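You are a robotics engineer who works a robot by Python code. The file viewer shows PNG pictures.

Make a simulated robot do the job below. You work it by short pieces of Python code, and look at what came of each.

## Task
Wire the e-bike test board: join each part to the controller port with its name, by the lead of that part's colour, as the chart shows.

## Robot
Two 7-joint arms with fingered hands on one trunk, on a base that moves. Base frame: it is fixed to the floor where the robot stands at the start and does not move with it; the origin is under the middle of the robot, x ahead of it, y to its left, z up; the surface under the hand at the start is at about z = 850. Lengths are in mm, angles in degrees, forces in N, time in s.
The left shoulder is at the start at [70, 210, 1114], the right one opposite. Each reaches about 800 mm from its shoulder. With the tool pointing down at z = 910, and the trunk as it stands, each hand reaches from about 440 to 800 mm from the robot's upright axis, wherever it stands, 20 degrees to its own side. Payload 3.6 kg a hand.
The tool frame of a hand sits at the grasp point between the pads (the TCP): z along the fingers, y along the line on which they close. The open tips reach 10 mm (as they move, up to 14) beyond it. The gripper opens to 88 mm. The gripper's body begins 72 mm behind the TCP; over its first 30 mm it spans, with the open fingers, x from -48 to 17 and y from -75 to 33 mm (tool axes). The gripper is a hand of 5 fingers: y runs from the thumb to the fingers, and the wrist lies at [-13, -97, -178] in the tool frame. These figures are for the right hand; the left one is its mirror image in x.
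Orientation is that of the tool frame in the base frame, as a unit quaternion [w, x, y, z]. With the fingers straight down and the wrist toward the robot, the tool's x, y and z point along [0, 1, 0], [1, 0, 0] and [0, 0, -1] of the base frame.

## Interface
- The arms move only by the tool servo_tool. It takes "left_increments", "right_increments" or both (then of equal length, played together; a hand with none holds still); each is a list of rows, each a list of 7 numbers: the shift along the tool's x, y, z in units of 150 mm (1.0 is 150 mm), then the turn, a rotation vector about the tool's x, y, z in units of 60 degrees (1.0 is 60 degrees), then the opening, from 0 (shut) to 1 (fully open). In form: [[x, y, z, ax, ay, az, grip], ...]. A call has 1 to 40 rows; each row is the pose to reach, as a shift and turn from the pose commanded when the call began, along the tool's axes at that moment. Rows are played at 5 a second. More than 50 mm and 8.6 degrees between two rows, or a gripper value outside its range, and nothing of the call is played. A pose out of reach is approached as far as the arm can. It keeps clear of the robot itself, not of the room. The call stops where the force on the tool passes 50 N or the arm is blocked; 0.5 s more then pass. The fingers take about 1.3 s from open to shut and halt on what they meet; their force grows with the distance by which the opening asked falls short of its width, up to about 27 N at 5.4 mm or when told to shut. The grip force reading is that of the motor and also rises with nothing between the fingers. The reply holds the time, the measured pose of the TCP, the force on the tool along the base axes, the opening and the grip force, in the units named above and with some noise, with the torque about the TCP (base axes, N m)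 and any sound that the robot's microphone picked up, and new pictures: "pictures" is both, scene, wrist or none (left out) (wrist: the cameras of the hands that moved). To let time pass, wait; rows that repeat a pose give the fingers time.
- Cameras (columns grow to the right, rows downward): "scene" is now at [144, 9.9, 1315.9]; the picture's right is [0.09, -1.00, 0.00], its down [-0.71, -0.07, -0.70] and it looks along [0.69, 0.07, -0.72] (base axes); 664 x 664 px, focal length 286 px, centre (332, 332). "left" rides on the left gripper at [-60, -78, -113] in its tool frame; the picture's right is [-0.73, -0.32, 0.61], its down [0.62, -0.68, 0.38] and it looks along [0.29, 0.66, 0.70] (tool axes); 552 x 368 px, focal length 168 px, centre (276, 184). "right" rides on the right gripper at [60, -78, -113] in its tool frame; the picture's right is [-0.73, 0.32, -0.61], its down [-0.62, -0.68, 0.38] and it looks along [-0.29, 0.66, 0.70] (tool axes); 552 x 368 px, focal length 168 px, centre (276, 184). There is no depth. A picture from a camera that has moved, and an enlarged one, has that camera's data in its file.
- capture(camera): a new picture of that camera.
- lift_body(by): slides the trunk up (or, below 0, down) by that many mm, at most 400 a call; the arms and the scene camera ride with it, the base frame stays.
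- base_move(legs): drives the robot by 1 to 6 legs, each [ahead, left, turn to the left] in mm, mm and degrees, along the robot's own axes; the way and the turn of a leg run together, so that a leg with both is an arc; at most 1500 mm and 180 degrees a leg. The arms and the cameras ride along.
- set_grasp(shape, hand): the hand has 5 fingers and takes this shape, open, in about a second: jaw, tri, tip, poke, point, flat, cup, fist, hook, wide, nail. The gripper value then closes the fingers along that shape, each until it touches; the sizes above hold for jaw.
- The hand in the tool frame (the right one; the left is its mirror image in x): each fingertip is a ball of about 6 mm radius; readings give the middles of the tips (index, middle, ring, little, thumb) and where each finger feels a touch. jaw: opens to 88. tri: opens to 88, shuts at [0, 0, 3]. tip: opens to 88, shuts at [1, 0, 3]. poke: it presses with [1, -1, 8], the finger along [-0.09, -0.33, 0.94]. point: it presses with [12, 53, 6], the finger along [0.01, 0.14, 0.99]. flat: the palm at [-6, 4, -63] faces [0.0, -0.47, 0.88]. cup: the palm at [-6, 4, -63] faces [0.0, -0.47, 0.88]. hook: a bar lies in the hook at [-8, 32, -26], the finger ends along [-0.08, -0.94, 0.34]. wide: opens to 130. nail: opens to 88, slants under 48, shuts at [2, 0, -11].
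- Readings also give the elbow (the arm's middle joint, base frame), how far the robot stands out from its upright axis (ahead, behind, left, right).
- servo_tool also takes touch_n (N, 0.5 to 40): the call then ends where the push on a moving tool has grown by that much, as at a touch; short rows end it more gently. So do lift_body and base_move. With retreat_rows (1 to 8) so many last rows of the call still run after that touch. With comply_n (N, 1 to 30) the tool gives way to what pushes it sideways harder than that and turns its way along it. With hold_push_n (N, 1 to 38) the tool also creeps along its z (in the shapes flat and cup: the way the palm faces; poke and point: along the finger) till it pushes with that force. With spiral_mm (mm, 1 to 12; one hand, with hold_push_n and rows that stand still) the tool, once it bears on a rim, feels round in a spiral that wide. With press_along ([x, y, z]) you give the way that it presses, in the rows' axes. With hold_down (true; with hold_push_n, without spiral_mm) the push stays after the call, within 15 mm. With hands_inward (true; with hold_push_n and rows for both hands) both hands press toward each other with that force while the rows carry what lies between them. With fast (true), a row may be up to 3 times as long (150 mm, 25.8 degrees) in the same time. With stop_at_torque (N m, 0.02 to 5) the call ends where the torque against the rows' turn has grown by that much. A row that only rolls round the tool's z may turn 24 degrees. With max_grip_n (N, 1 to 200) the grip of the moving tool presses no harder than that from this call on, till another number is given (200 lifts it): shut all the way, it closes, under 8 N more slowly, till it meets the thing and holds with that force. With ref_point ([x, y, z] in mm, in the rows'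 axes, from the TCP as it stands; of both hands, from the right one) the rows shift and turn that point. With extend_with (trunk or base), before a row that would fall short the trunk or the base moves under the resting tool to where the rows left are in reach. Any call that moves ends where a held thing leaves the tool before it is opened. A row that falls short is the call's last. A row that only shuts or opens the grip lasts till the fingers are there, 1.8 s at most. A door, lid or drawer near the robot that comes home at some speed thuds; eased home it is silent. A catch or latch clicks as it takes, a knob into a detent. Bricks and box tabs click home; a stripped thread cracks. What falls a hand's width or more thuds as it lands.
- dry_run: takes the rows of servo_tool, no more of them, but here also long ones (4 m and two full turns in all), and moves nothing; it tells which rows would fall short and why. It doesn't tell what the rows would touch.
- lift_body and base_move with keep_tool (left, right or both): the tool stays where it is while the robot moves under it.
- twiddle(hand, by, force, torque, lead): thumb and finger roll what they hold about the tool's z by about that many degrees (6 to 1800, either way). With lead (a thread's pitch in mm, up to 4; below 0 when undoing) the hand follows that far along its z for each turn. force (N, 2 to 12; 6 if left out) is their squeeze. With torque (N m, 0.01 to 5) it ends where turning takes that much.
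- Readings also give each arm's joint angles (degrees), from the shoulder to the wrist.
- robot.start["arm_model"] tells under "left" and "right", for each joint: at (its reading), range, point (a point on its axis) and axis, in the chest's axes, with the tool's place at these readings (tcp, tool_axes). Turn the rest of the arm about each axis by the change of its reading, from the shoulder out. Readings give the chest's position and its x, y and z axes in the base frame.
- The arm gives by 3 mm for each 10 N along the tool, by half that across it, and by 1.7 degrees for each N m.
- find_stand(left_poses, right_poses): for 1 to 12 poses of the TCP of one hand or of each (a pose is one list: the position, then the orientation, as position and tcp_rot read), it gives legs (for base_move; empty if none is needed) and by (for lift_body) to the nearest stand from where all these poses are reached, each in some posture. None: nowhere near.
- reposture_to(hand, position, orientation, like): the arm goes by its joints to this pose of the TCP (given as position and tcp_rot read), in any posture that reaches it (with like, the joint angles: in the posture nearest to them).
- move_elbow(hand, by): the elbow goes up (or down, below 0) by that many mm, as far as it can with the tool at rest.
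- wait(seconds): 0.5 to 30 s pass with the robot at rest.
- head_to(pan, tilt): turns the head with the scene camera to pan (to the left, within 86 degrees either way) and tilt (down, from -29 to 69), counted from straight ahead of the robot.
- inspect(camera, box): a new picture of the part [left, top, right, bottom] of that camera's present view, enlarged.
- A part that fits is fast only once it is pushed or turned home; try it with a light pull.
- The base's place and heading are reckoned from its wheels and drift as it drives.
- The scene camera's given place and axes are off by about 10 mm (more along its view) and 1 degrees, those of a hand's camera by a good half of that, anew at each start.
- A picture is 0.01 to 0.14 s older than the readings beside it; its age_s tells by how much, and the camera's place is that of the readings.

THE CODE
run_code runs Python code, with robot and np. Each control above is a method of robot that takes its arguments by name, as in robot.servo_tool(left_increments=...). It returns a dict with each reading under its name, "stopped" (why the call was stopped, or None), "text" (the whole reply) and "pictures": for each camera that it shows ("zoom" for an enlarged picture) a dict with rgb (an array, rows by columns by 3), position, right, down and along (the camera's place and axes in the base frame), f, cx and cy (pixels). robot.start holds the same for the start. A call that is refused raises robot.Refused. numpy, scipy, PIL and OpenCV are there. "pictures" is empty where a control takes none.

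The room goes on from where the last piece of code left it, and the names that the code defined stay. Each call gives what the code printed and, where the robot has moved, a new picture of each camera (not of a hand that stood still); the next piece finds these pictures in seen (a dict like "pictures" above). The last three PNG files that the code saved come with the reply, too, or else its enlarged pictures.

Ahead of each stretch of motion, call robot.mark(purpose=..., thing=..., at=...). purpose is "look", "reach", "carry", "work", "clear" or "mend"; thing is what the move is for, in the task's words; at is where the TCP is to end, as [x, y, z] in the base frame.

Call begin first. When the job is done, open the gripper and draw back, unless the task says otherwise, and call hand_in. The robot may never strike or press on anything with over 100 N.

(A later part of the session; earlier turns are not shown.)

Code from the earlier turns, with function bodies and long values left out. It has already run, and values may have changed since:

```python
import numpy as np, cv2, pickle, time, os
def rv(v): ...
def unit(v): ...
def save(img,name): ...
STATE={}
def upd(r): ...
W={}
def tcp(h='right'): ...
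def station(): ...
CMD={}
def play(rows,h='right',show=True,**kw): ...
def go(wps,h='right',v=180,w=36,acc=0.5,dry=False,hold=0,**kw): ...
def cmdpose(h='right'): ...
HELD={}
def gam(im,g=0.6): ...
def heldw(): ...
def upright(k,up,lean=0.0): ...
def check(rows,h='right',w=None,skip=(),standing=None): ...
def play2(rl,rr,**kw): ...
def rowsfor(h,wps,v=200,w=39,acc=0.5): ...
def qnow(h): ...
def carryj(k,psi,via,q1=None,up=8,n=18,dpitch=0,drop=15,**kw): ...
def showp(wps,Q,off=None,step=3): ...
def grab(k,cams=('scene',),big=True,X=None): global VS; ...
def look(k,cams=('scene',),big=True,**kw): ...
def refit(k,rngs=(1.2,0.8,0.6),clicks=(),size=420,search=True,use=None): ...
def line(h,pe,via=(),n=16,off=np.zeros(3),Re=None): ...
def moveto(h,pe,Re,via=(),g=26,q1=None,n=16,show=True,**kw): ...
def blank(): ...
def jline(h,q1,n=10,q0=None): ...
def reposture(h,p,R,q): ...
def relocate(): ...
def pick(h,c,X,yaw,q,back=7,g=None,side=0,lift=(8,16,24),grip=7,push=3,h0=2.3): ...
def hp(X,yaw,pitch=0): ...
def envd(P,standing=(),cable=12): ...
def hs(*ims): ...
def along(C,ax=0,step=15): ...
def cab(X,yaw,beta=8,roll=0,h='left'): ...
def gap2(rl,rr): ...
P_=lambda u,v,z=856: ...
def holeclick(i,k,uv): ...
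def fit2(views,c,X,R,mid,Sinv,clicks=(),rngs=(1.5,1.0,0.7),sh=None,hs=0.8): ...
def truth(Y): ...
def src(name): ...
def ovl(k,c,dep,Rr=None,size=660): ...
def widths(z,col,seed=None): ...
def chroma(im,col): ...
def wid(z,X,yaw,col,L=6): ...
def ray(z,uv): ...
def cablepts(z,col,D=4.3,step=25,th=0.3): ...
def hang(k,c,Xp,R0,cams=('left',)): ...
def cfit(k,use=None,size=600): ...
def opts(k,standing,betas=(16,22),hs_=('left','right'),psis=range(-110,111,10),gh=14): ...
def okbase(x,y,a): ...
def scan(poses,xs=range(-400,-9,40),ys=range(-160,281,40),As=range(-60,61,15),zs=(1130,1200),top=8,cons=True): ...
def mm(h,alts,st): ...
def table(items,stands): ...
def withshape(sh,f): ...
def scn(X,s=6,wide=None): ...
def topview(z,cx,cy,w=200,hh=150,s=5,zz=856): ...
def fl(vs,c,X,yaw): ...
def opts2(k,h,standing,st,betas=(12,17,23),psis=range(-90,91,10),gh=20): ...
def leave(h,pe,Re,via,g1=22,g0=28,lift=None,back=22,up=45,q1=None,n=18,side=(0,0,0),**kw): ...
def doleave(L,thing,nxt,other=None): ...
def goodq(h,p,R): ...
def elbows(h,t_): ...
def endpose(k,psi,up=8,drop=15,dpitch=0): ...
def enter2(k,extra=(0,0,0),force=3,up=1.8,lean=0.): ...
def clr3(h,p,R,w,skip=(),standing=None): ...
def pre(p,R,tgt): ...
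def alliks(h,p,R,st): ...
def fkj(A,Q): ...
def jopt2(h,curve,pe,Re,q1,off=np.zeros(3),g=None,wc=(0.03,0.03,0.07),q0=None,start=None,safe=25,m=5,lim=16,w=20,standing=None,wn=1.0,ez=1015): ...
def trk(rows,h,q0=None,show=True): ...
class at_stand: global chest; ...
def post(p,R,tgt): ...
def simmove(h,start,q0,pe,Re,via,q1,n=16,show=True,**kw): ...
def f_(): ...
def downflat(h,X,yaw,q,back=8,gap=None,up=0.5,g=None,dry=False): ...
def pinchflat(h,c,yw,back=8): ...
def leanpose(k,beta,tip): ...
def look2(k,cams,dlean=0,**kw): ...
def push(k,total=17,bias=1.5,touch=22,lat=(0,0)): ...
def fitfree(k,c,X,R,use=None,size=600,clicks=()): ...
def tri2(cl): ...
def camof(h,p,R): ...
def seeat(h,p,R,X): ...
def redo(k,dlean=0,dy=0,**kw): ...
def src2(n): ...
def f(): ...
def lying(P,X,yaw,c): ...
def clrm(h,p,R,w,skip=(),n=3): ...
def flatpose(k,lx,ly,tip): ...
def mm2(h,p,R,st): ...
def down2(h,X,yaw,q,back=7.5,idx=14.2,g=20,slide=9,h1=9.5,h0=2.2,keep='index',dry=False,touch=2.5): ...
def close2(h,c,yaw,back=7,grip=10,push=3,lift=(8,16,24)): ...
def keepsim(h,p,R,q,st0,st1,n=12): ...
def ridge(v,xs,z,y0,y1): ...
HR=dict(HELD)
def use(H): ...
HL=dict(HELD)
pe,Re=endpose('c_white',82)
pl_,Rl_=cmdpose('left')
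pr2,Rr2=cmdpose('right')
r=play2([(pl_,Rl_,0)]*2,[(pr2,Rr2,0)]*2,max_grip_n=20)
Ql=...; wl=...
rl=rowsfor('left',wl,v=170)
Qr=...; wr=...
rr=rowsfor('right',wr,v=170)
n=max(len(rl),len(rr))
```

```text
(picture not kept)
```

```python
rl2=[(pl_,Rl_,0)]*2+rl; gap2(rl2,rr)
robot.mark(purpose='carry',thing='white lead to the HEAD LAMP sockets',at=[float(x) for x in rr[-1][0]])
r=play2(rl2,rr,max_grip_n=20); print(r['left_fingertips'][0],r['left_fingertips'][4],r['right_fingertips'][0],r['right_fingertips'][4])
use(HR); look('c_white',('scene','left'),size=600); HR=dict(HELD)
save(gam(scn(np.array([280,200,920.]),2.4)['rgb']),'b')
```

```text
hands gap 22
t 565.7 stop  | p [207.9 269.3 925. ] F [-0.6, -0.7, 0.1] w 5.9 g 9.2 q [-6, 58, -61, 123, -123, -8, 69]
   > left_touch: [[-3.8, 3.1, -8.9], -, -, -, [-1.7, -8.3, -9.4]]
t 565.7 stop  | p [316.8  91.  933.5] F [0.2, -0.8, -0.6] w 4.7 g 9.3 q [53, 69, -112, 109, -7, 41, -34]
   > right_touch: [[2.8, 4.5, -9.3], -, -, -, [2.3, -8.4, -9.1]]
[-5.0, 7.5, -9.4] [-3.3, -12.2, -11.3] [3.7, 7.3, -10.5] [0.7, -11.7, -11.8]
right tie [ 0.56  1.63 -0.07  0.   -0.   -0.02] n 1  bad {}
scene tie [ 0.01  0.02  0.   -0.    0.   -0.01] n 9  bad {}
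left tie [-0.69  1.12 -0.57 -0.13  0.03  0.1 ] n 4  bad {}
pts [('r', 0, 25), ('r', 1, 19), ('s', 0, 3), ('l', 0, 38), ('l', 1, 17)] shift [0.54 0.99 0.37] sd tip [0.84 0.95 0.23] sd ang [1.22 1.29]
held: pitch 20.5 skew -4.8 pinch (h,side,fwd) [ 2.86 -0.02 -7.89]
TIP-HOLE [1.57 1.52 8.8 ] lean xy deg [-0.66 -3.21] wide 
scene tie [ 0.48  0.03 -0.44 -0.02  0.04  0.01] n 7  bad {}
at 566 s; pictures: scene, right, left, a.png, b.png
```

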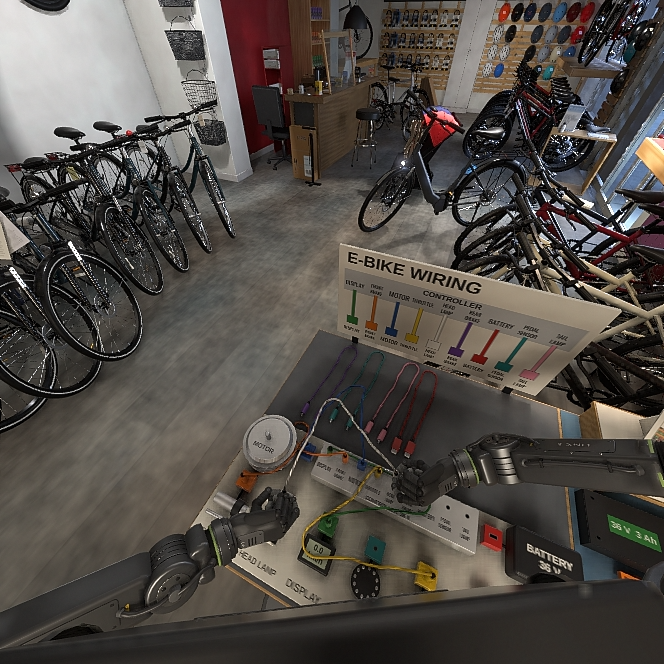

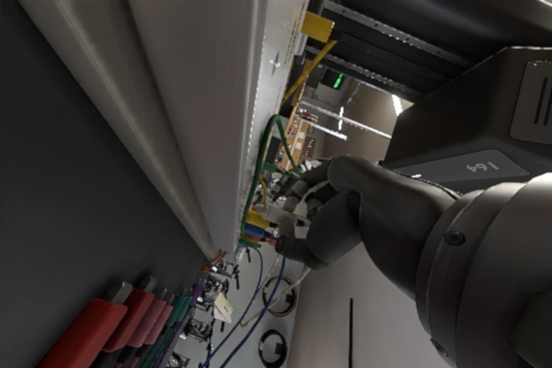

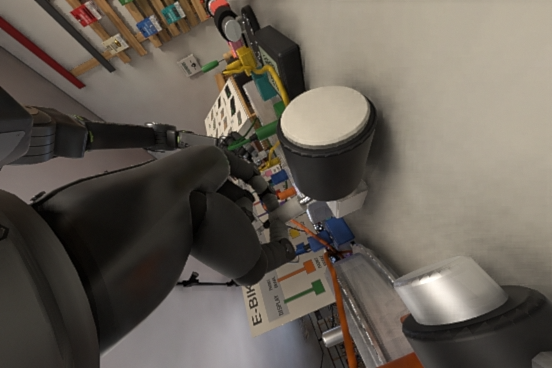

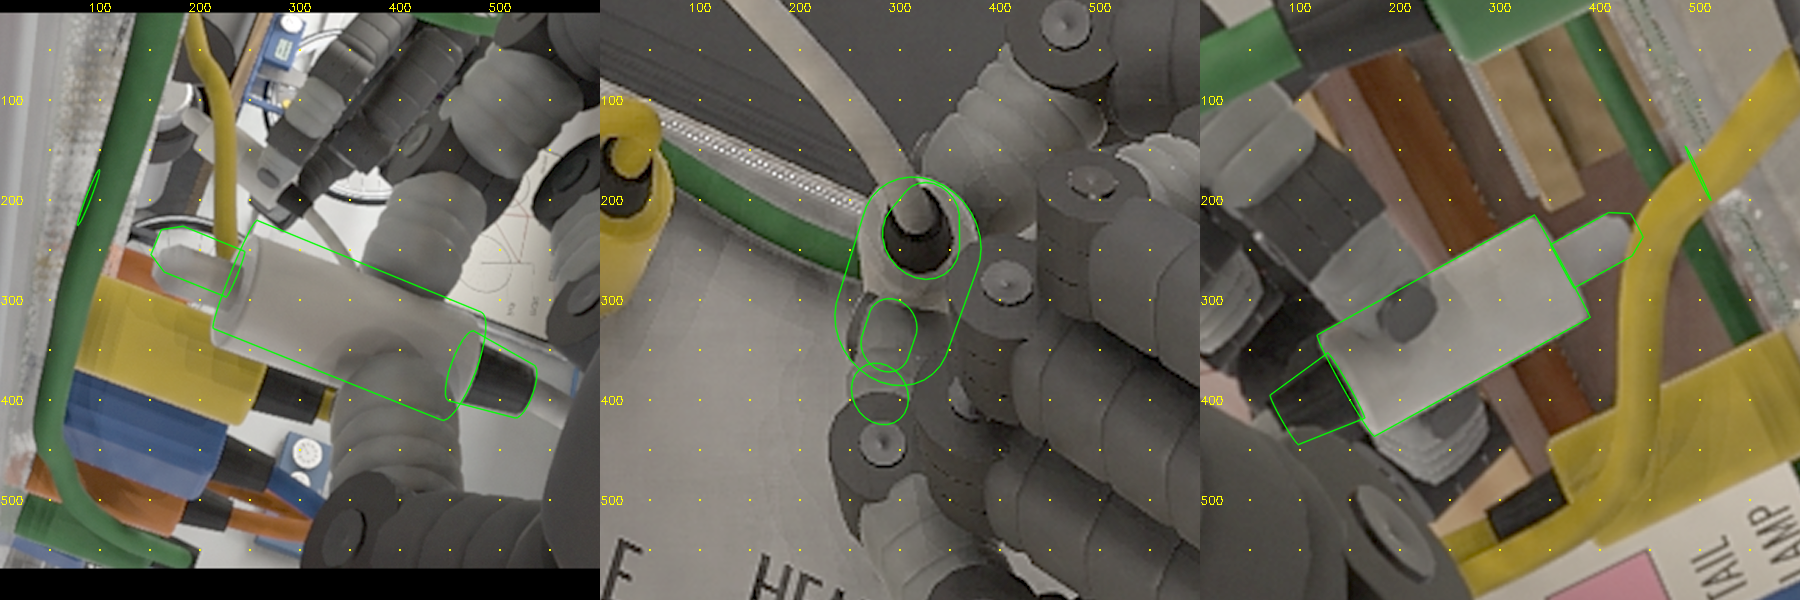

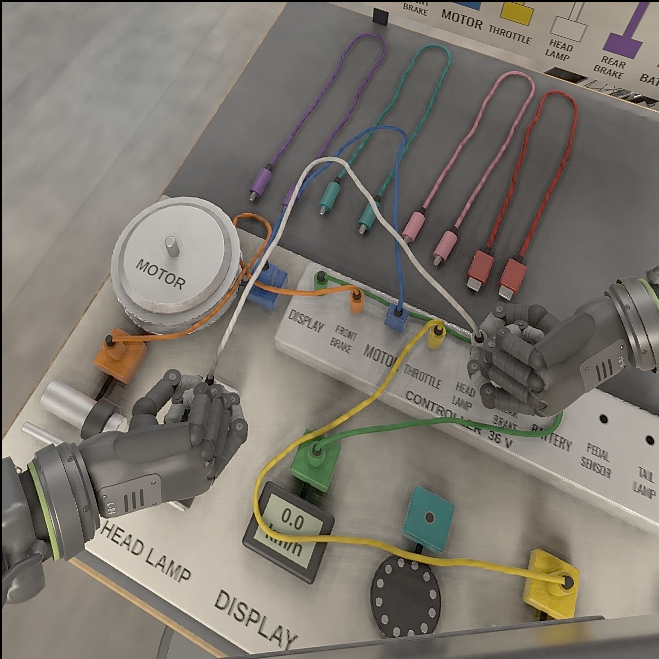

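```python
k='c_white'; h='right'; use(HR); pu,Ru=upright(k,2.8); print(clr3(h,pu-[0,0,12],Ru,13,skip=(k,)))
r=go([(pu,Ru,0)],h,v=60,w=25,acc=0.2,hold=1,max_grip_n=20)
look2(k,('scene','left'),size=600,rngs=(1.6,1.2,0.8,0.6)); HR=dict(HELD)
```

```text
[(15.1, 'ctrl', 15), (28.6, 'table', 69), (29.3, 'board', 69)]
t 567.4 stop  | p [313.9  87.6 926.7] F [-0.3, -0.3, -0.2] w 5.0 g 8.9 q [50, 68, -110, 107, -4, 43, -40]
   > right_touch: [[3.1, 3.9, -8.7], -, -, -, [1.6, -7.6, -9.5]]
right no features
scene tie [ 0.01 -0.    0.01 -0.01  0.   -0.01] n 8  bad {}
left tie [-0.7   1.13 -0.59 -0.14  0.03  0.1 ] n 4  bad {}
pts [('r', 0, 52), ('r', 1, 14), ('s', 0, 13), ('l', 0, 37), ('l', 1, 10)] shift [-2.3   1.62  1.32] sd tip [0.28 0.31 0.17] sd ang [0.83 0.65]
held: pitch 18.0 skew -6.6 pinch (h,side,fwd) [ 3.85  0.72 -8.24]
TIP-HOLE [ 0.31 -1.28  2.47] lean xy deg [ 1.51 -2.88] wide
at 568 s; pictures: scene, right, a.png
```

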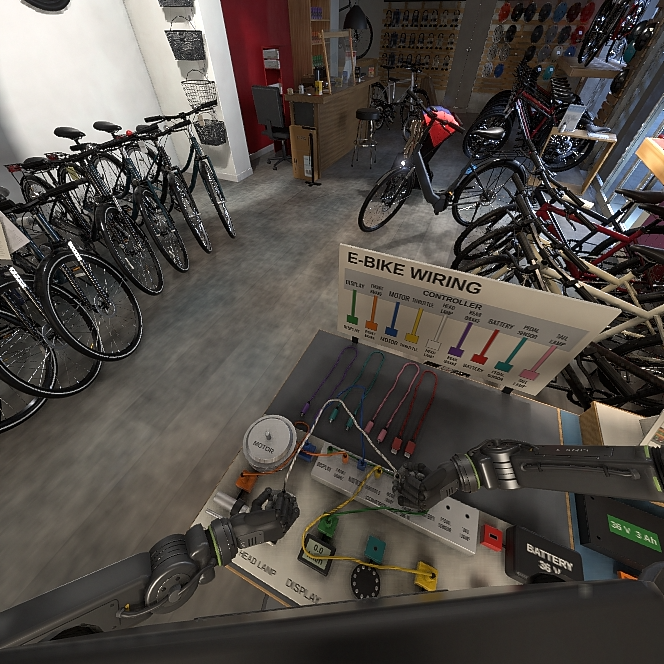

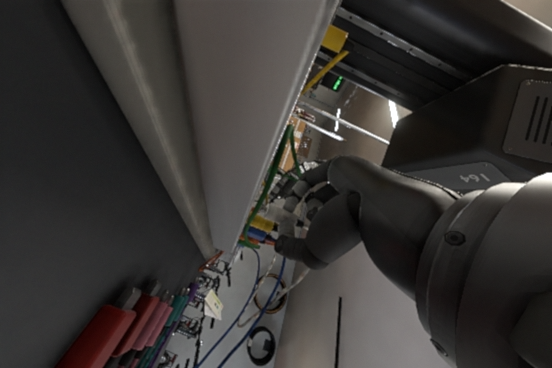

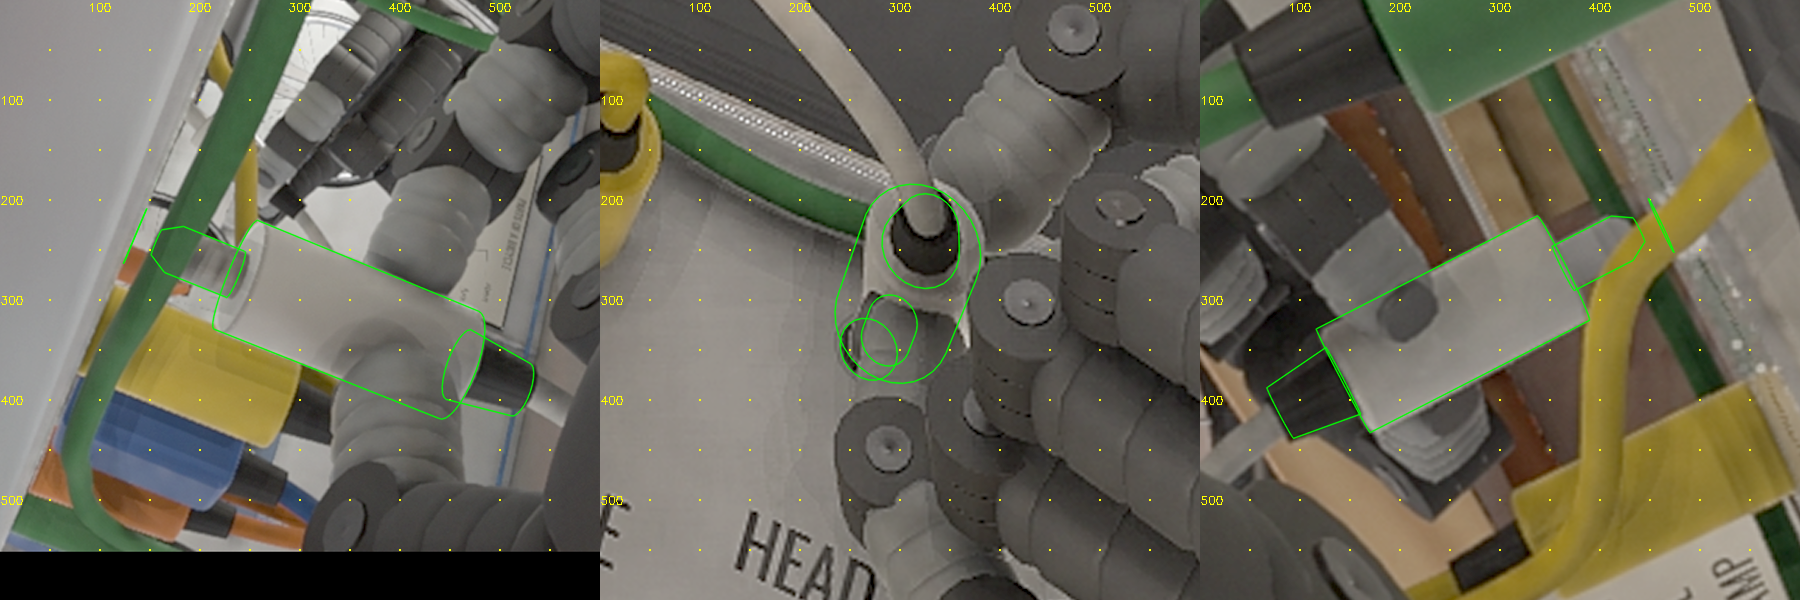

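```python
dep=enter2(k,extra=(-0.4,0,0),lean=1.0); print(STATE['right_fingertips'][0],STATE['right_fingertips'][4])
look2(k,('scene','left'),size=600,rngs=(1.6,1.2,0.8,0.6)); HR=dict(HELD)
```

```text
t 569.2 stop stopped in row 5 (right hand): the force on the tool changed by as much as  | p [314.4  88.7 924.4] F [0.3, 0.0, 0.0] w 5.3 g 5.0 q [48, 67, -109, 104, -2, 47, -42]
   > right_touch: [[1.7, 3.7, -8.1], -, -, -, [2.3, -7.7, -8.9]]
depth by the arm 0.1
[2.7, 7.2, -10.0] [3.5, -13.1, -11.8]
right no features
scene tie [ 0.01 -0.01 -0.03 -0.    0.   -0.01] n 8  bad {}
left tie [-0.92  1.94 -0.34 -0.17  0.06  0.01] n 5  bad {}
pts [('r', 0, 26), ('r', 1, 3), ('s', 0, 23), ('l', 0, 6), ('l', 1, 6)] shift [ 4.01  2.43 -0.52] sd tip [0.4  0.38 0.58] sd ang [1.05 0.72]
held: pitch 16.6 skew -4.6 pinch (h,side,fwd) [ 3.01  0.41 -7.08]
TIP-HOLE [ 2.19 -1.39 -2.49] lean xy deg [-2.21 -1.89] wide
at 569 s; pictures: scene, right, a.png
```

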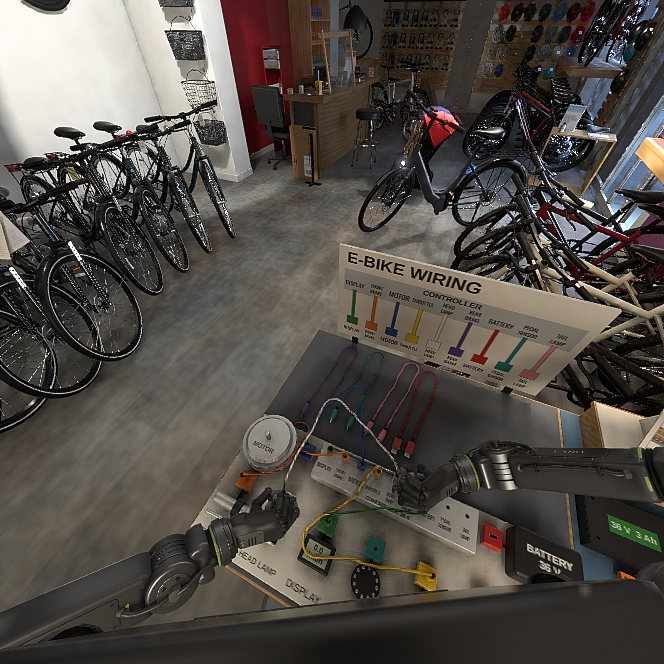

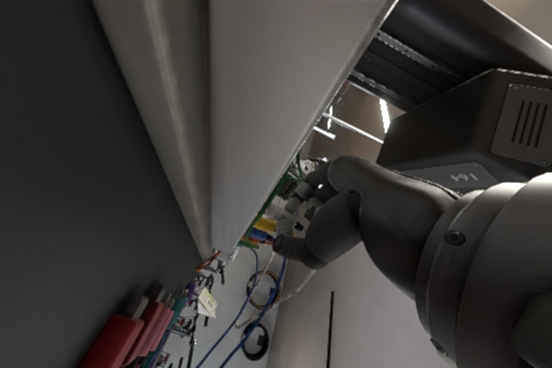

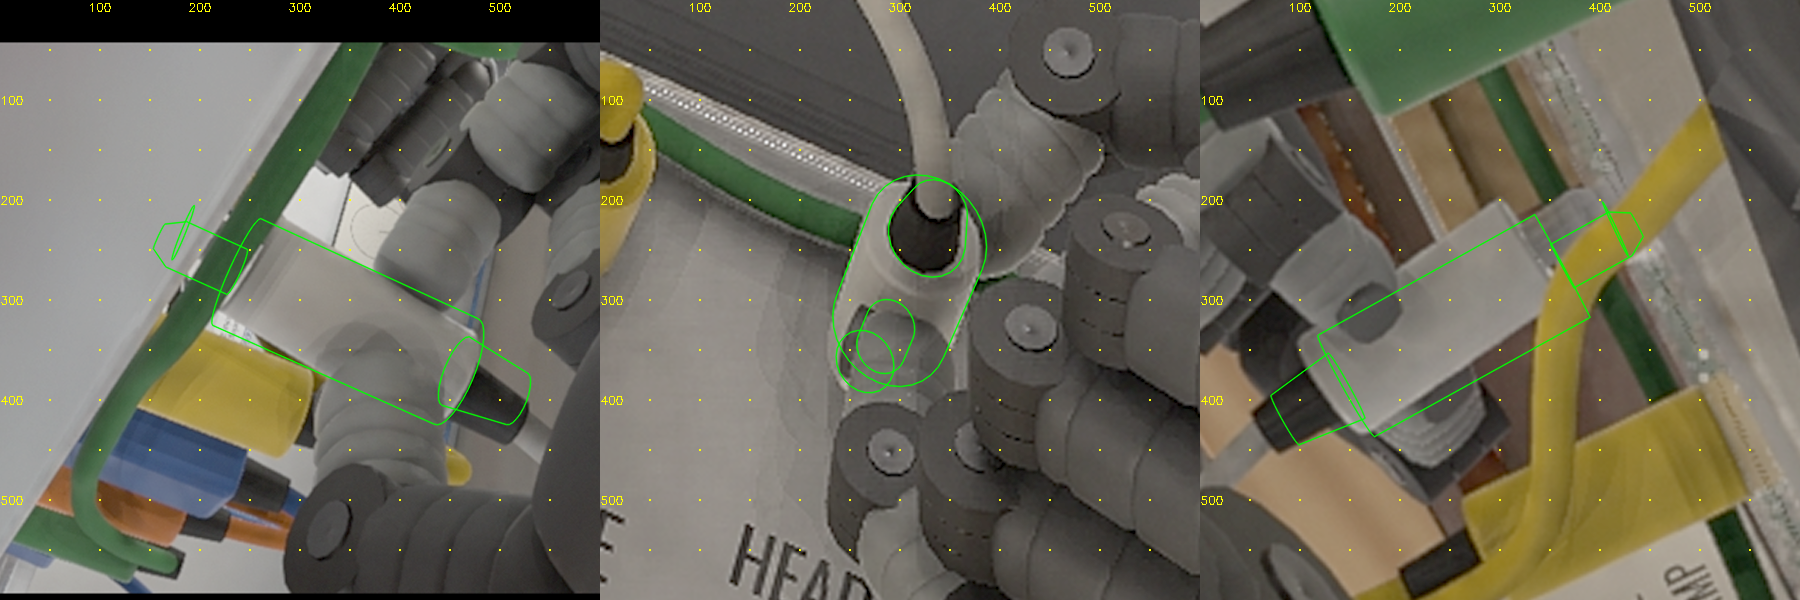

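```python
p,R=cmdpose(h); r=play([(p+[0,0,3.5],R,0)]*2,h,max_grip_n=16); print(r['right_fingertips'][0],r['right_fingertips'][4])
grab(k,('scene','left'))
for dl in (0,4,8):
    print(dl); redo(k,dlean=dl,size=600,rngs=(2.0,1.4,1.0,0.6))
```

```text
t 570.0 stop  | p [313.3  89.3 926.5] F [0.6, -0.4, 0.3] w 5.2 g 6.9 q [48, 67, -109, 105, -2, 46, -41]
   > right_touch: [[0.6, 3.9, -7.3], -, -, -, [1.3, -8.5, -9.5]]
[2.7, 7.2, -10.0] [2.4, -12.3, -11.2]
right no features
scene tie [-0.01  0.03  0.04 -0.    0.01 -0.01] n 9  bad {}
left tie [-0.65  1.12 -0.56 -0.14  0.03  0.1 ] n 4  bad {}
0
pts [('r', 0, 39), ('r', 1, 15), ('s', 0, 34), ('l', 0, 31), ('l', 1, 24)] shift [-0.22  1.56 -0.6 ] sd tip [0.25 0.26 0.19] sd ang [0.63 0.49]
held: pitch 14.3 skew -0.2 pinch (h,side,fwd) [ 3.93  0.83 -5.98]
TIP-HOLE [-2.6  -1.33  2.65] lean xy deg [-6.79 -3.67] wide 
4
pts [('r', 0, 41), ('r', 1, 14), ('s', 0, 33), ('l', 0, 30), ('l', 1, 24)] shift [-0.23  1.54 -0.79] sd tip [0.25 0.26 0.2 ] sd ang [0.63 0.48]
held: pitch 14.4 skew -0.0 pinch (h,side,fwd) [ 3.94  0.84 -5.75]
TIP-HOLE [-2.66 -1.28  2.69] lean xy deg [-6.98 -3.57] wide 
8
pts [('r', 0, 10), ('r', 1, 9), ('s', 0, 37), ('l', 0, 32), ('l', 1, 17)] shift [ 1.72  3.37 -1.04] sd tip [0.28 0.26 0.2 ] sd ang [0.77 0.49]
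held: pitch 14.3 skew 1.2 pinch (h,side,fwd) [ 1.86 -0.54 -6.05]
TIP-HOLE [-3.02 -1.26  2.56] lean xy deg [-8.17 -3.47] wide
at 570 s; pictures: scene, right, a.png
```

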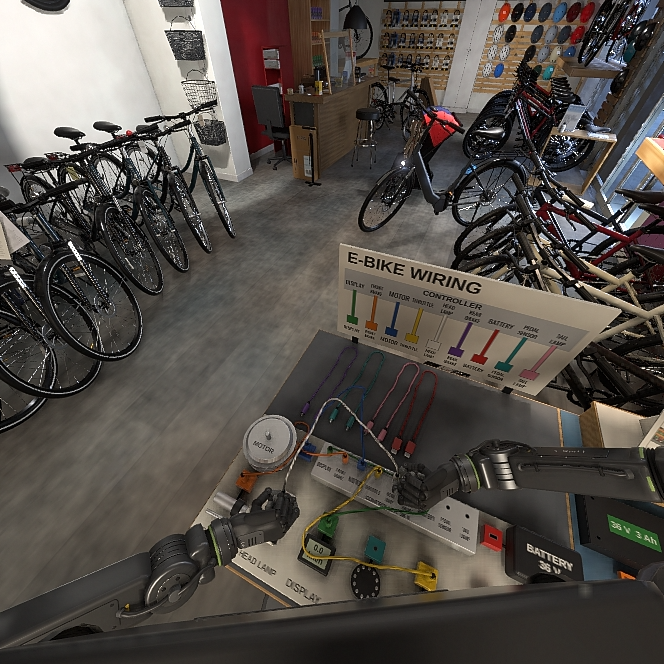

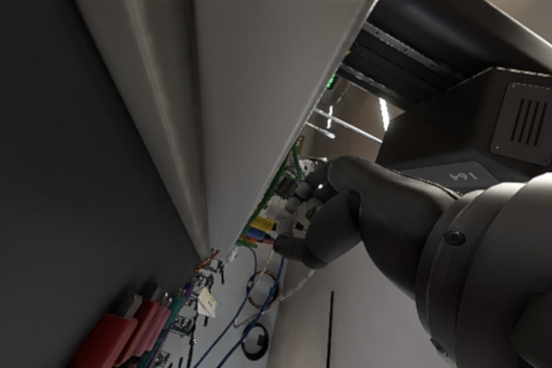

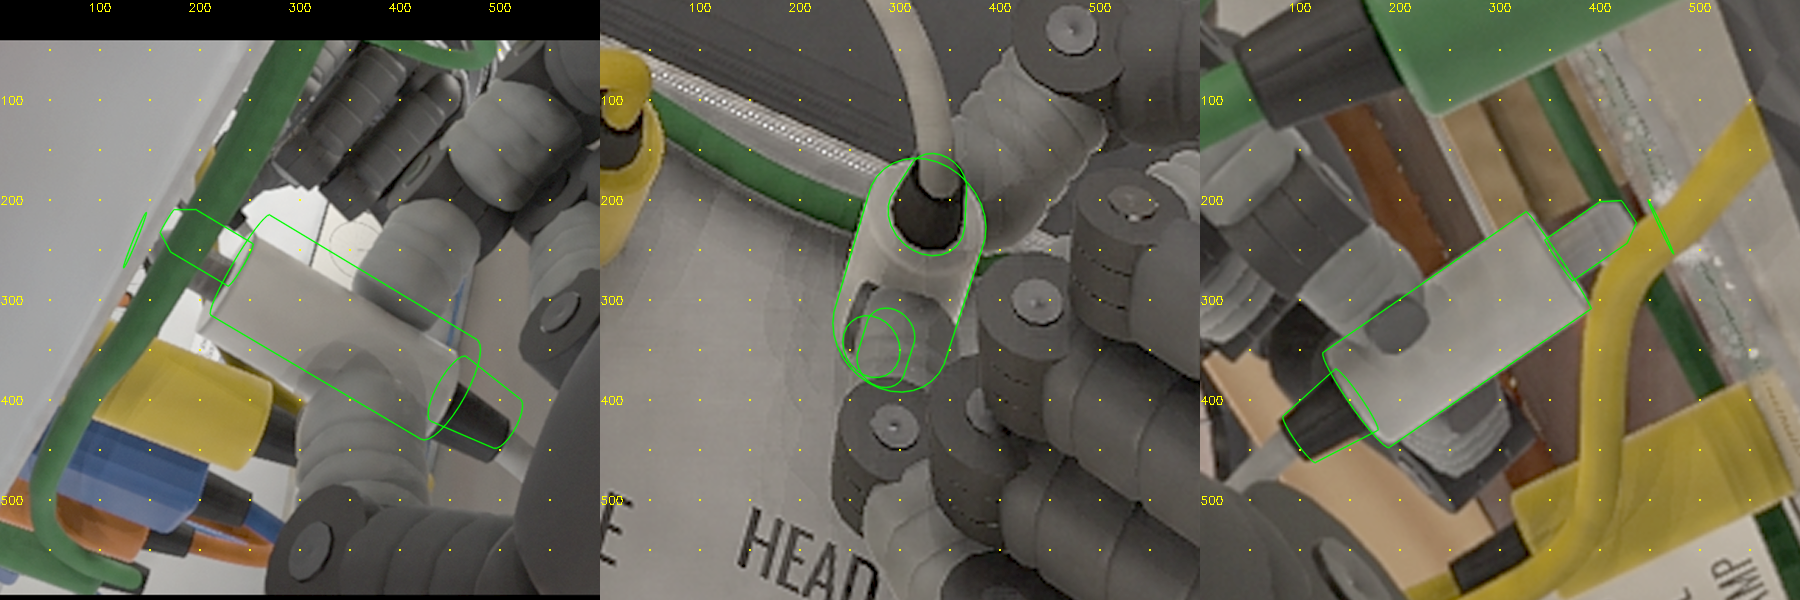

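```python
open('lib29.py','w').write('''
def aim(k,lean,tip):
    """tool pose with the held plug's axis leaning (x,y) deg and its tip at W[k]+tip"""
    X,R=heldw(); p,Rt=tcp(HELD['h']); a=R[:,2]; s=np.sin(np.radians(lean)); t=np.array([s[0],s[1],-np.sqrt(1-s@s)])
    ax=np.cross(a,t); Q=rv(unit(ax)*np.arcsin(np.linalg.norm(ax))) if np.linalg.norm(ax)>1e-6 else np.eye(3); R2=Q@Rt
    return W[k]+np.array(tip,float)-t*23.6-R2@HELD['X'],R2
def dip(k,lean,tip=(0,0,1.8),force=2.5,grip=16,deep=9.6):
    h=HELD['h']; pu,Ru=aim(k,lean,tip); p,R=tcp(h)
    robot.mark(purpose='work',thing='%s plug into its socket (%s)'%(HELD['c'],'controller' if k[0]=='c' else 'part'),at=[float(x) for x in pu-[0,0,12]])
    rows=[(pu,Ru,0)]*2+[(pu-[0,0,d],Ru,0) for d in np.linspace(0,deep,6)[1:]]
    r=play(rows,h,touch_n=force,max_grip_n=grip); dep=pu[2]-tcp(h)[0][2]-tip[2]; print('depth by the arm %.1f'%dep,r[h+'_fingertips'][0],r[h+'_fingertips'][4]); return dep
def use(H):
    HELD.clear(); HELD.update(H)
'''); exec(open('lib29.py').read())
use(HR); redo(k,dlean=4,size=600,rngs=(2.0,1.4,1.0,0.6))
pu,Ru=aim(k,(-2,-3),(0,0,2.4)); print(clr3(h,pu-[0,0,13],Ru,13,skip=(k,)),np.degrees(np.arcsin(-Ru[2,2])))
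r=go([(pu,Ru,0)],h,v=40,w=20,acc=0.2,hold=1,max_grip_n=16)
look2(k,('scene','left'),size=600,rngs=(2.0,1.4,1.0,0.6)); HR=dict(HELD)
```

```text
pts [('r', 0, 40), ('r', 1, 15), ('s', 0, 33), ('l', 0, 31), ('l', 1, 23)] shift [-0.16  1.54 -0.3 ] sd tip [0.25 0.26 0.2 ] sd ang [0.62 0.49]
held: pitch 14.3 skew -0.2 pinch (h,side,fwd) [ 3.97  0.81 -6.32]
TIP-HOLE [-2.61 -1.33  2.61] lean xy deg [-6.8  -3.69] wide 
[(13.0, 'ctrl', 15), (23.2, 'table', 69), (26.2, 'board', 69)] 17.502024364443766
t 570.9 stop  | p [315.5  88.9 928. ] F [-0.6, -0.4, -0.5] w 5.2 g 7.6 q [48, 68, -108, 106, -4, 44, -44]
   > right_touch: [[1.3, 3.5, -8.3], -, -, -, [0.6, -8.1, -8.8]]
right no features
scene tie [ 0.01 -0.   -0.   -0.    0.01 -0.01] n 8  bad {}
left tie [-0.72  1.12 -0.57 -0.14  0.03  0.1 ] n 4  bad {}
pts [('r', 0, 37), ('r', 1, 13), ('s', 0, 34), ('l', 0, 36), ('l', 1, 21)] shift [0.29 1.98 0.73] sd tip [0.22 0.2  0.18] sd ang [0.61 0.37]
held: pitch 14.2 skew -0.1 pinch (h,side,fwd) [ 3.78  0.71 -6.95]
TIP-HOLE [ 0.29 -0.58  3.34] lean xy deg [-2.02 -3.25] wide
at 571 s; pictures: scene, right, a.png
```

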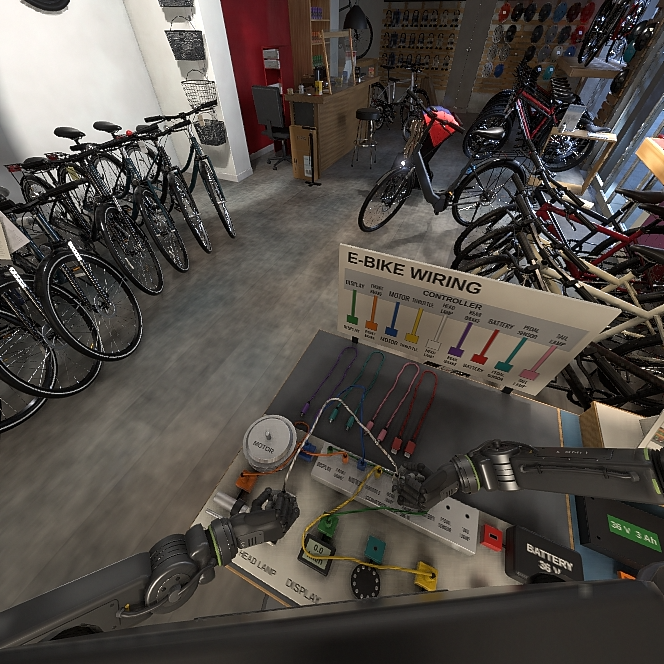

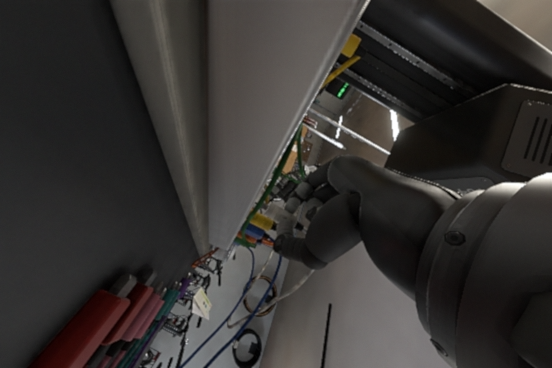

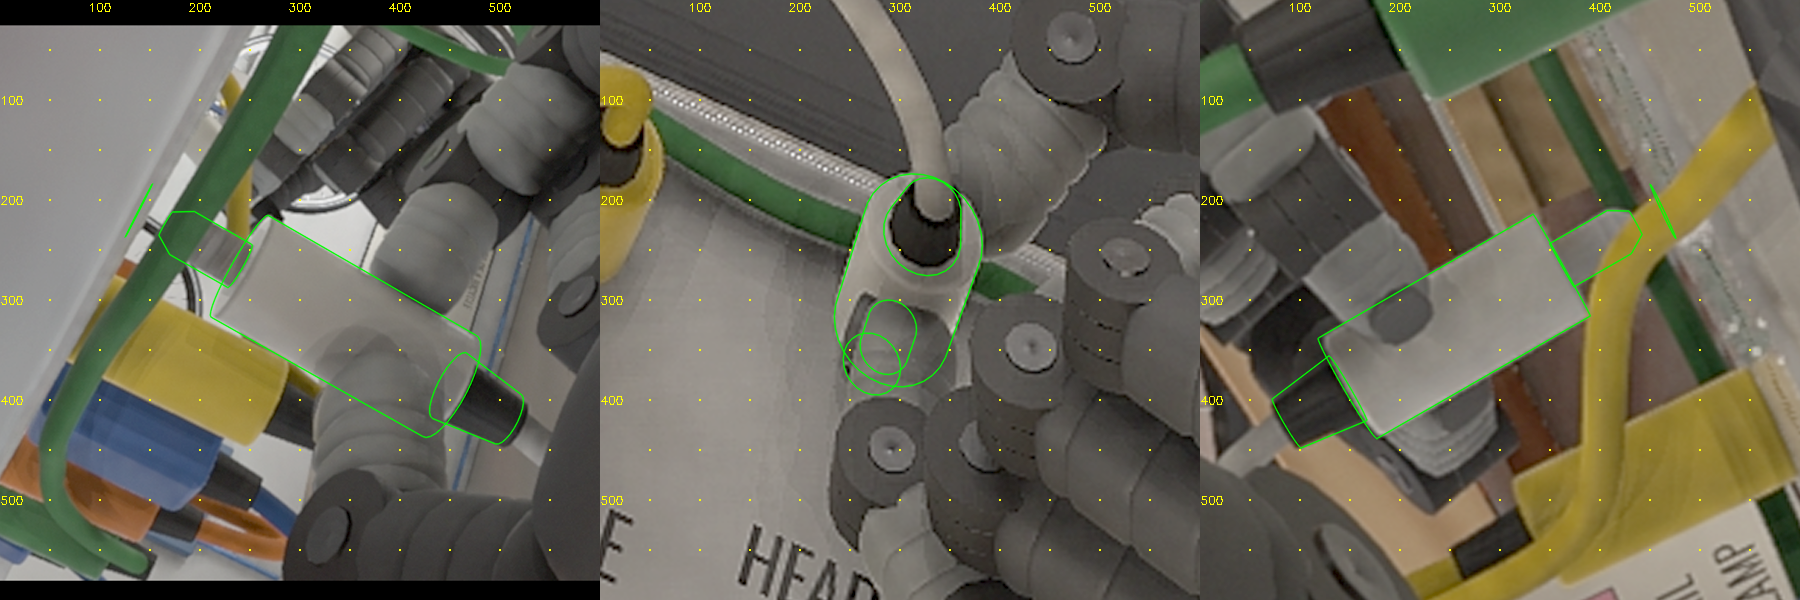

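```python
p,R=cmdpose(h); p0=tcp(h)[0]; lat=np.array([-0.2,0.6,0])
r=play([(p+lat+[0,0,-d],R,0) for d in (1,3,5,7,9,11)],h,touch_n=2.5,max_grip_n=16); print('depth %.1f'%(p0[2]-tcp(h)[0][2]-3.3),r['right_fingertips'][0],r['right_fingertips'][4])
look2(k,('scene','left'),size=600,rngs=(2.0,1.4,1.0,0.6)); HR=dict(HELD)
```

```text
t 572.5 stop stopped in row 6 (right hand): the force on the tool changed by as much as  | p [314.   91.5 923.7] F [-1.0, 0.2, -1.1] w 5.3 g 10.0 q [47, 67, -108, 105, -4, 44, -45]
   > right_touch: [[4.2, 4.3, -7.4], -, -, -, [1.4, -8.0, -9.3]]
depth 1.0 [3.2, 6.6, -9.8] [2.2, -12.0, -10.5]
right no features
scene tie [ 0.04 -0.02 -0.09 -0.01 -0.   -0.  ] n 8  bad {}
left tie [-0.68  1.09 -0.6  -0.14  0.04  0.09] n 4  bad {}
pts [('r', 0, 28), ('r', 1, 4), ('s', 0, 30), ('l', 0, 31), ('l', 1, 4)] shift [ 0.05  1.72 -0.25] sd tip [0.27 0.22 0.21] sd ang [0.71 0.41]
held: pitch 12.7 skew -1.5 pinch (h,side,fwd) [ 2.99  0.26 -5.53]
TIP-HOLE [-0.17 -0.24 -2.06] lean xy deg [-0.85 -4.87] wide
at 572 s; pictures: scene, right, a.png
```

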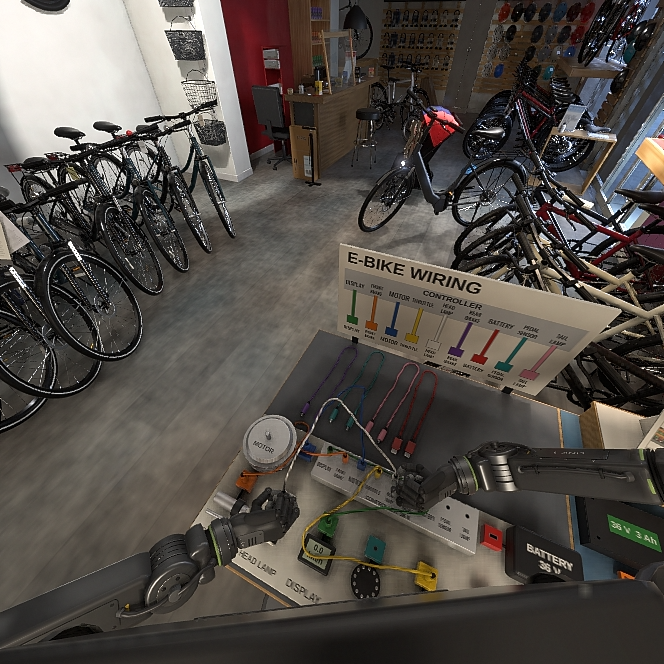

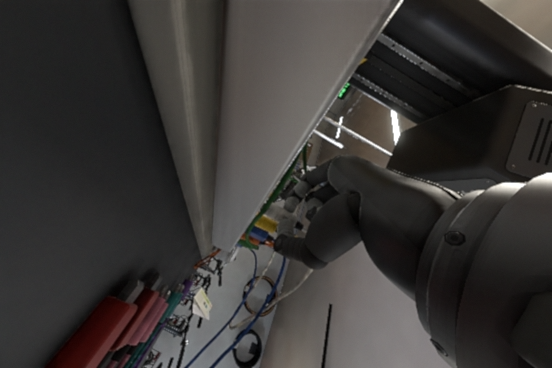

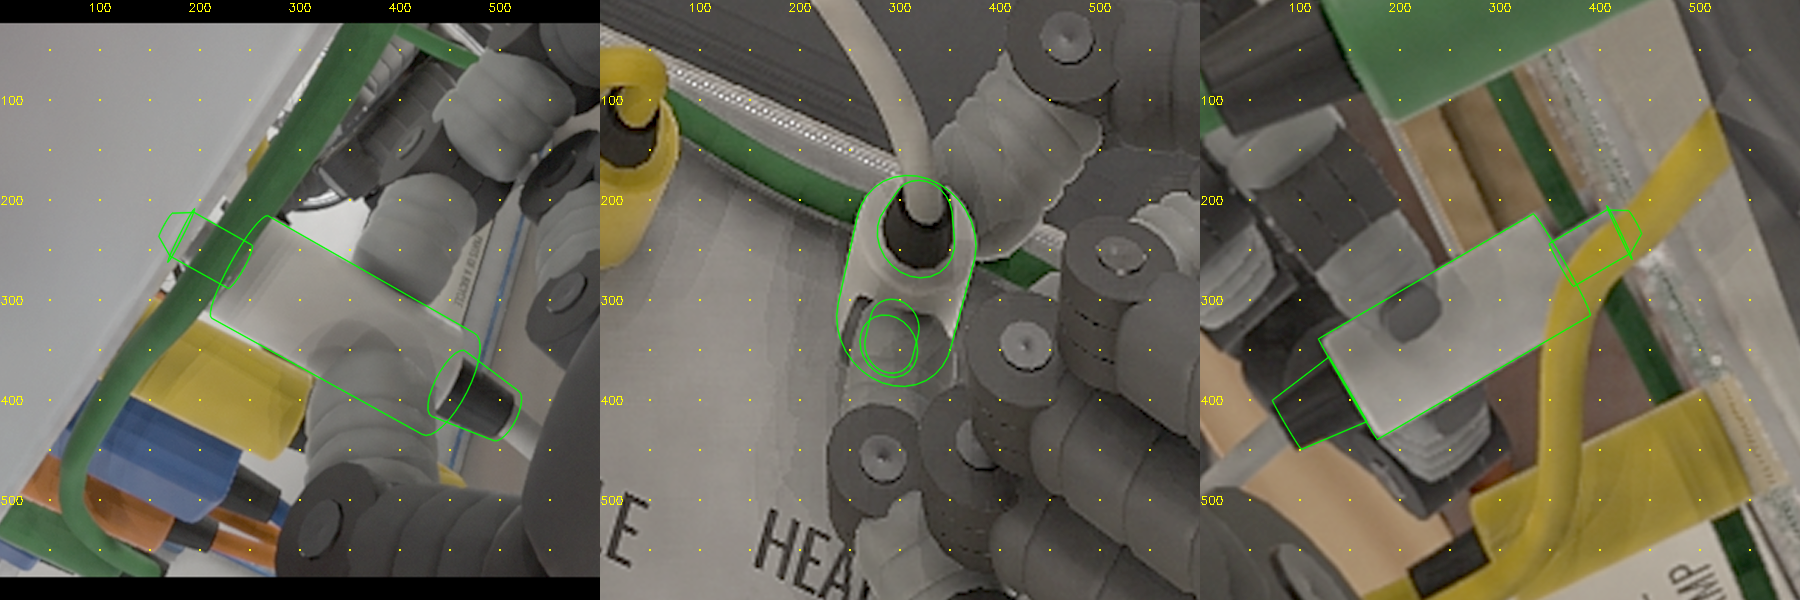

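```python
p,R=cmdpose(h); p0=tcp(h)[0]
r=play([(p+np.array([0.3,-2.2,0])*min(1,d/2.5)+[0,0,-d],R,0) for d in (1.2,2.5,4,5.5,7)],h,touch_n=5,max_grip_n=18); print('went %.1f'%(p0[2]-tcp(h)[0][2]),r['right_fingertips'][0],r['right_fingertips'][4])
look2(k,('scene','left'),size=600,rngs=(2.0,1.4,1.0,0.6)); HR=dict(HELD)
```

```text
t 573.9 stop stopped in row 5 (right hand): the force on the tool changed by as much as  | p [314.4  87.4 919.1] F [-0.4, 1.1, 0.2] w 4.8 g 18.2 q [46, 67, -108, 105, -4, 44, -45]
   > right_touch: [[1.1, 4.1, -6.9], -, -, -, [1.4, -7.8, -8.5]]
went 4.6 [2.5, 6.7, -10.0] [1.0, -12.3, -11.2]
right no features
scene tie [ 0.03  0.   -0.06 -0.    0.   -0.  ] n 9  bad {}
left tie [-0.71  1.1  -0.58 -0.14  0.03  0.1 ] n 4  bad {}
pts [('r', 0, 28), ('r', 1, 3), ('s', 0, 17), ('l', 0, 27), ('l', 1, 7)] shift [-1.35  1.6   0.06] sd tip [0.36 0.41 0.2 ] sd ang [0.81 0.67]
held: pitch 14.9 skew -2.0 pinch (h,side,fwd) [ 3.04  0.2  -6.56]
TIP-HOLE [ 1.04 -1.75 -4.07] lean xy deg [ 0.02 -2.77] wide
at 574 s; pictures: scene, right, a.png
```

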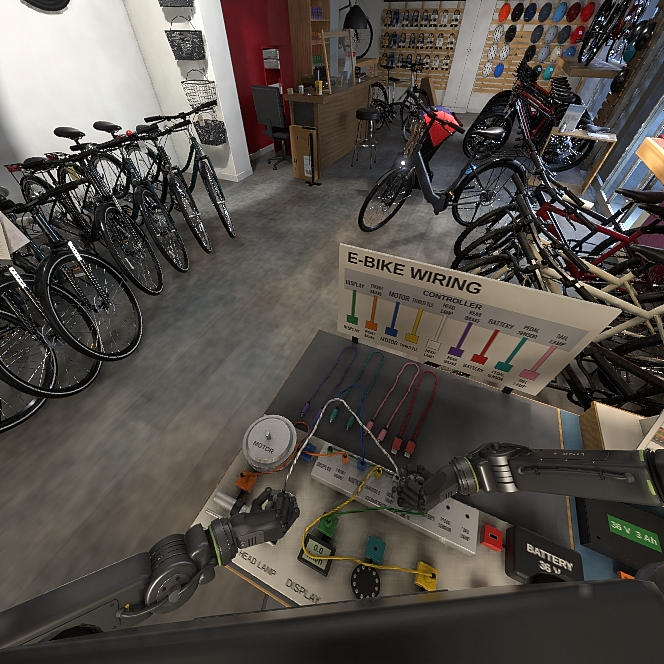

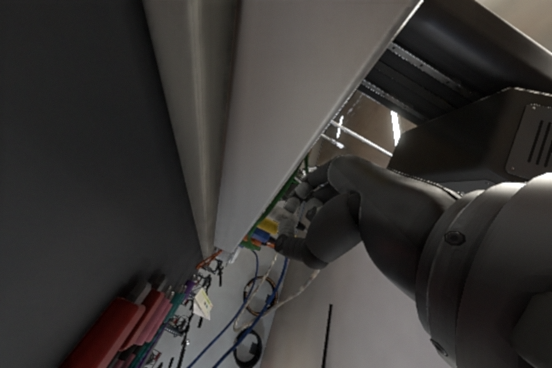

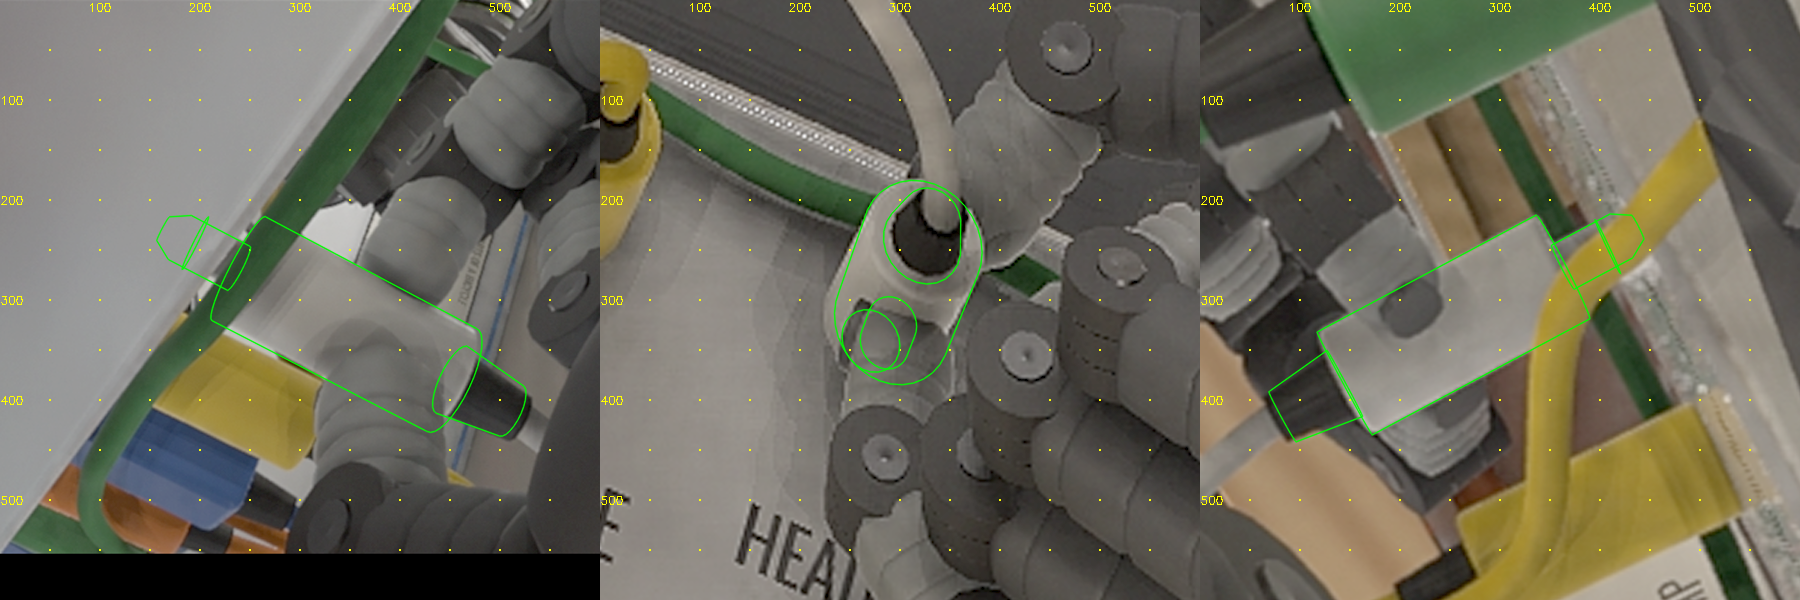

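```python
def push2(k,total=15,bias=1.0,touch=21,lat=(0,0),grip=22):
    h=HELD['h']; p,R=cmdpose(h); p0=tcp(h)[0]; t=-unit(R[:,1]*[1,1,0]); l=np.r_[lat,0]
    r=play([(p+(l+t*bias)*min(1,d/6)+[0,0,-d],R,0) for d in [0.7]+list(np.linspace(0,total,7)[1:])],h,touch_n=touch,max_grip_n=grip); print('went %.1f'%(p0[2]-tcp(h)[0][2]),r[h+'_fingertips'][0],r[h+'_fingertips'][4]); return 'snap' in r['text']
ok=push2(k,lat=(0,0.3)); print(ok)
grab(k,('scene','left')); ovl(k,'white',9.6,size=560)
```

```text
t 575.7 stop  | p [312.8  88.9 909.7] F [-1.2, -0.8, 15.6] w 4.4 g 22.4 q [45, 66, -107, 102, -3, 45, -46]
   > right_touch: [[-0.1, 4.3, -6.3], -, -, -, [-1.7, -7.4, -7.8]]
   > heard: snap
went 9.4 [3.4, 7.6, -9.5] [-1.4, -10.6, -12.0]
True
right no features
scene tie [ 0.01 -0.   -0.   -0.   -0.   -0.01] n 6  bad {}
left tie [-0.08  0.96 -0.99 -0.09  0.09  0.09] n 4  bad {}
at 576 s; pictures: scene, right, a.png
```

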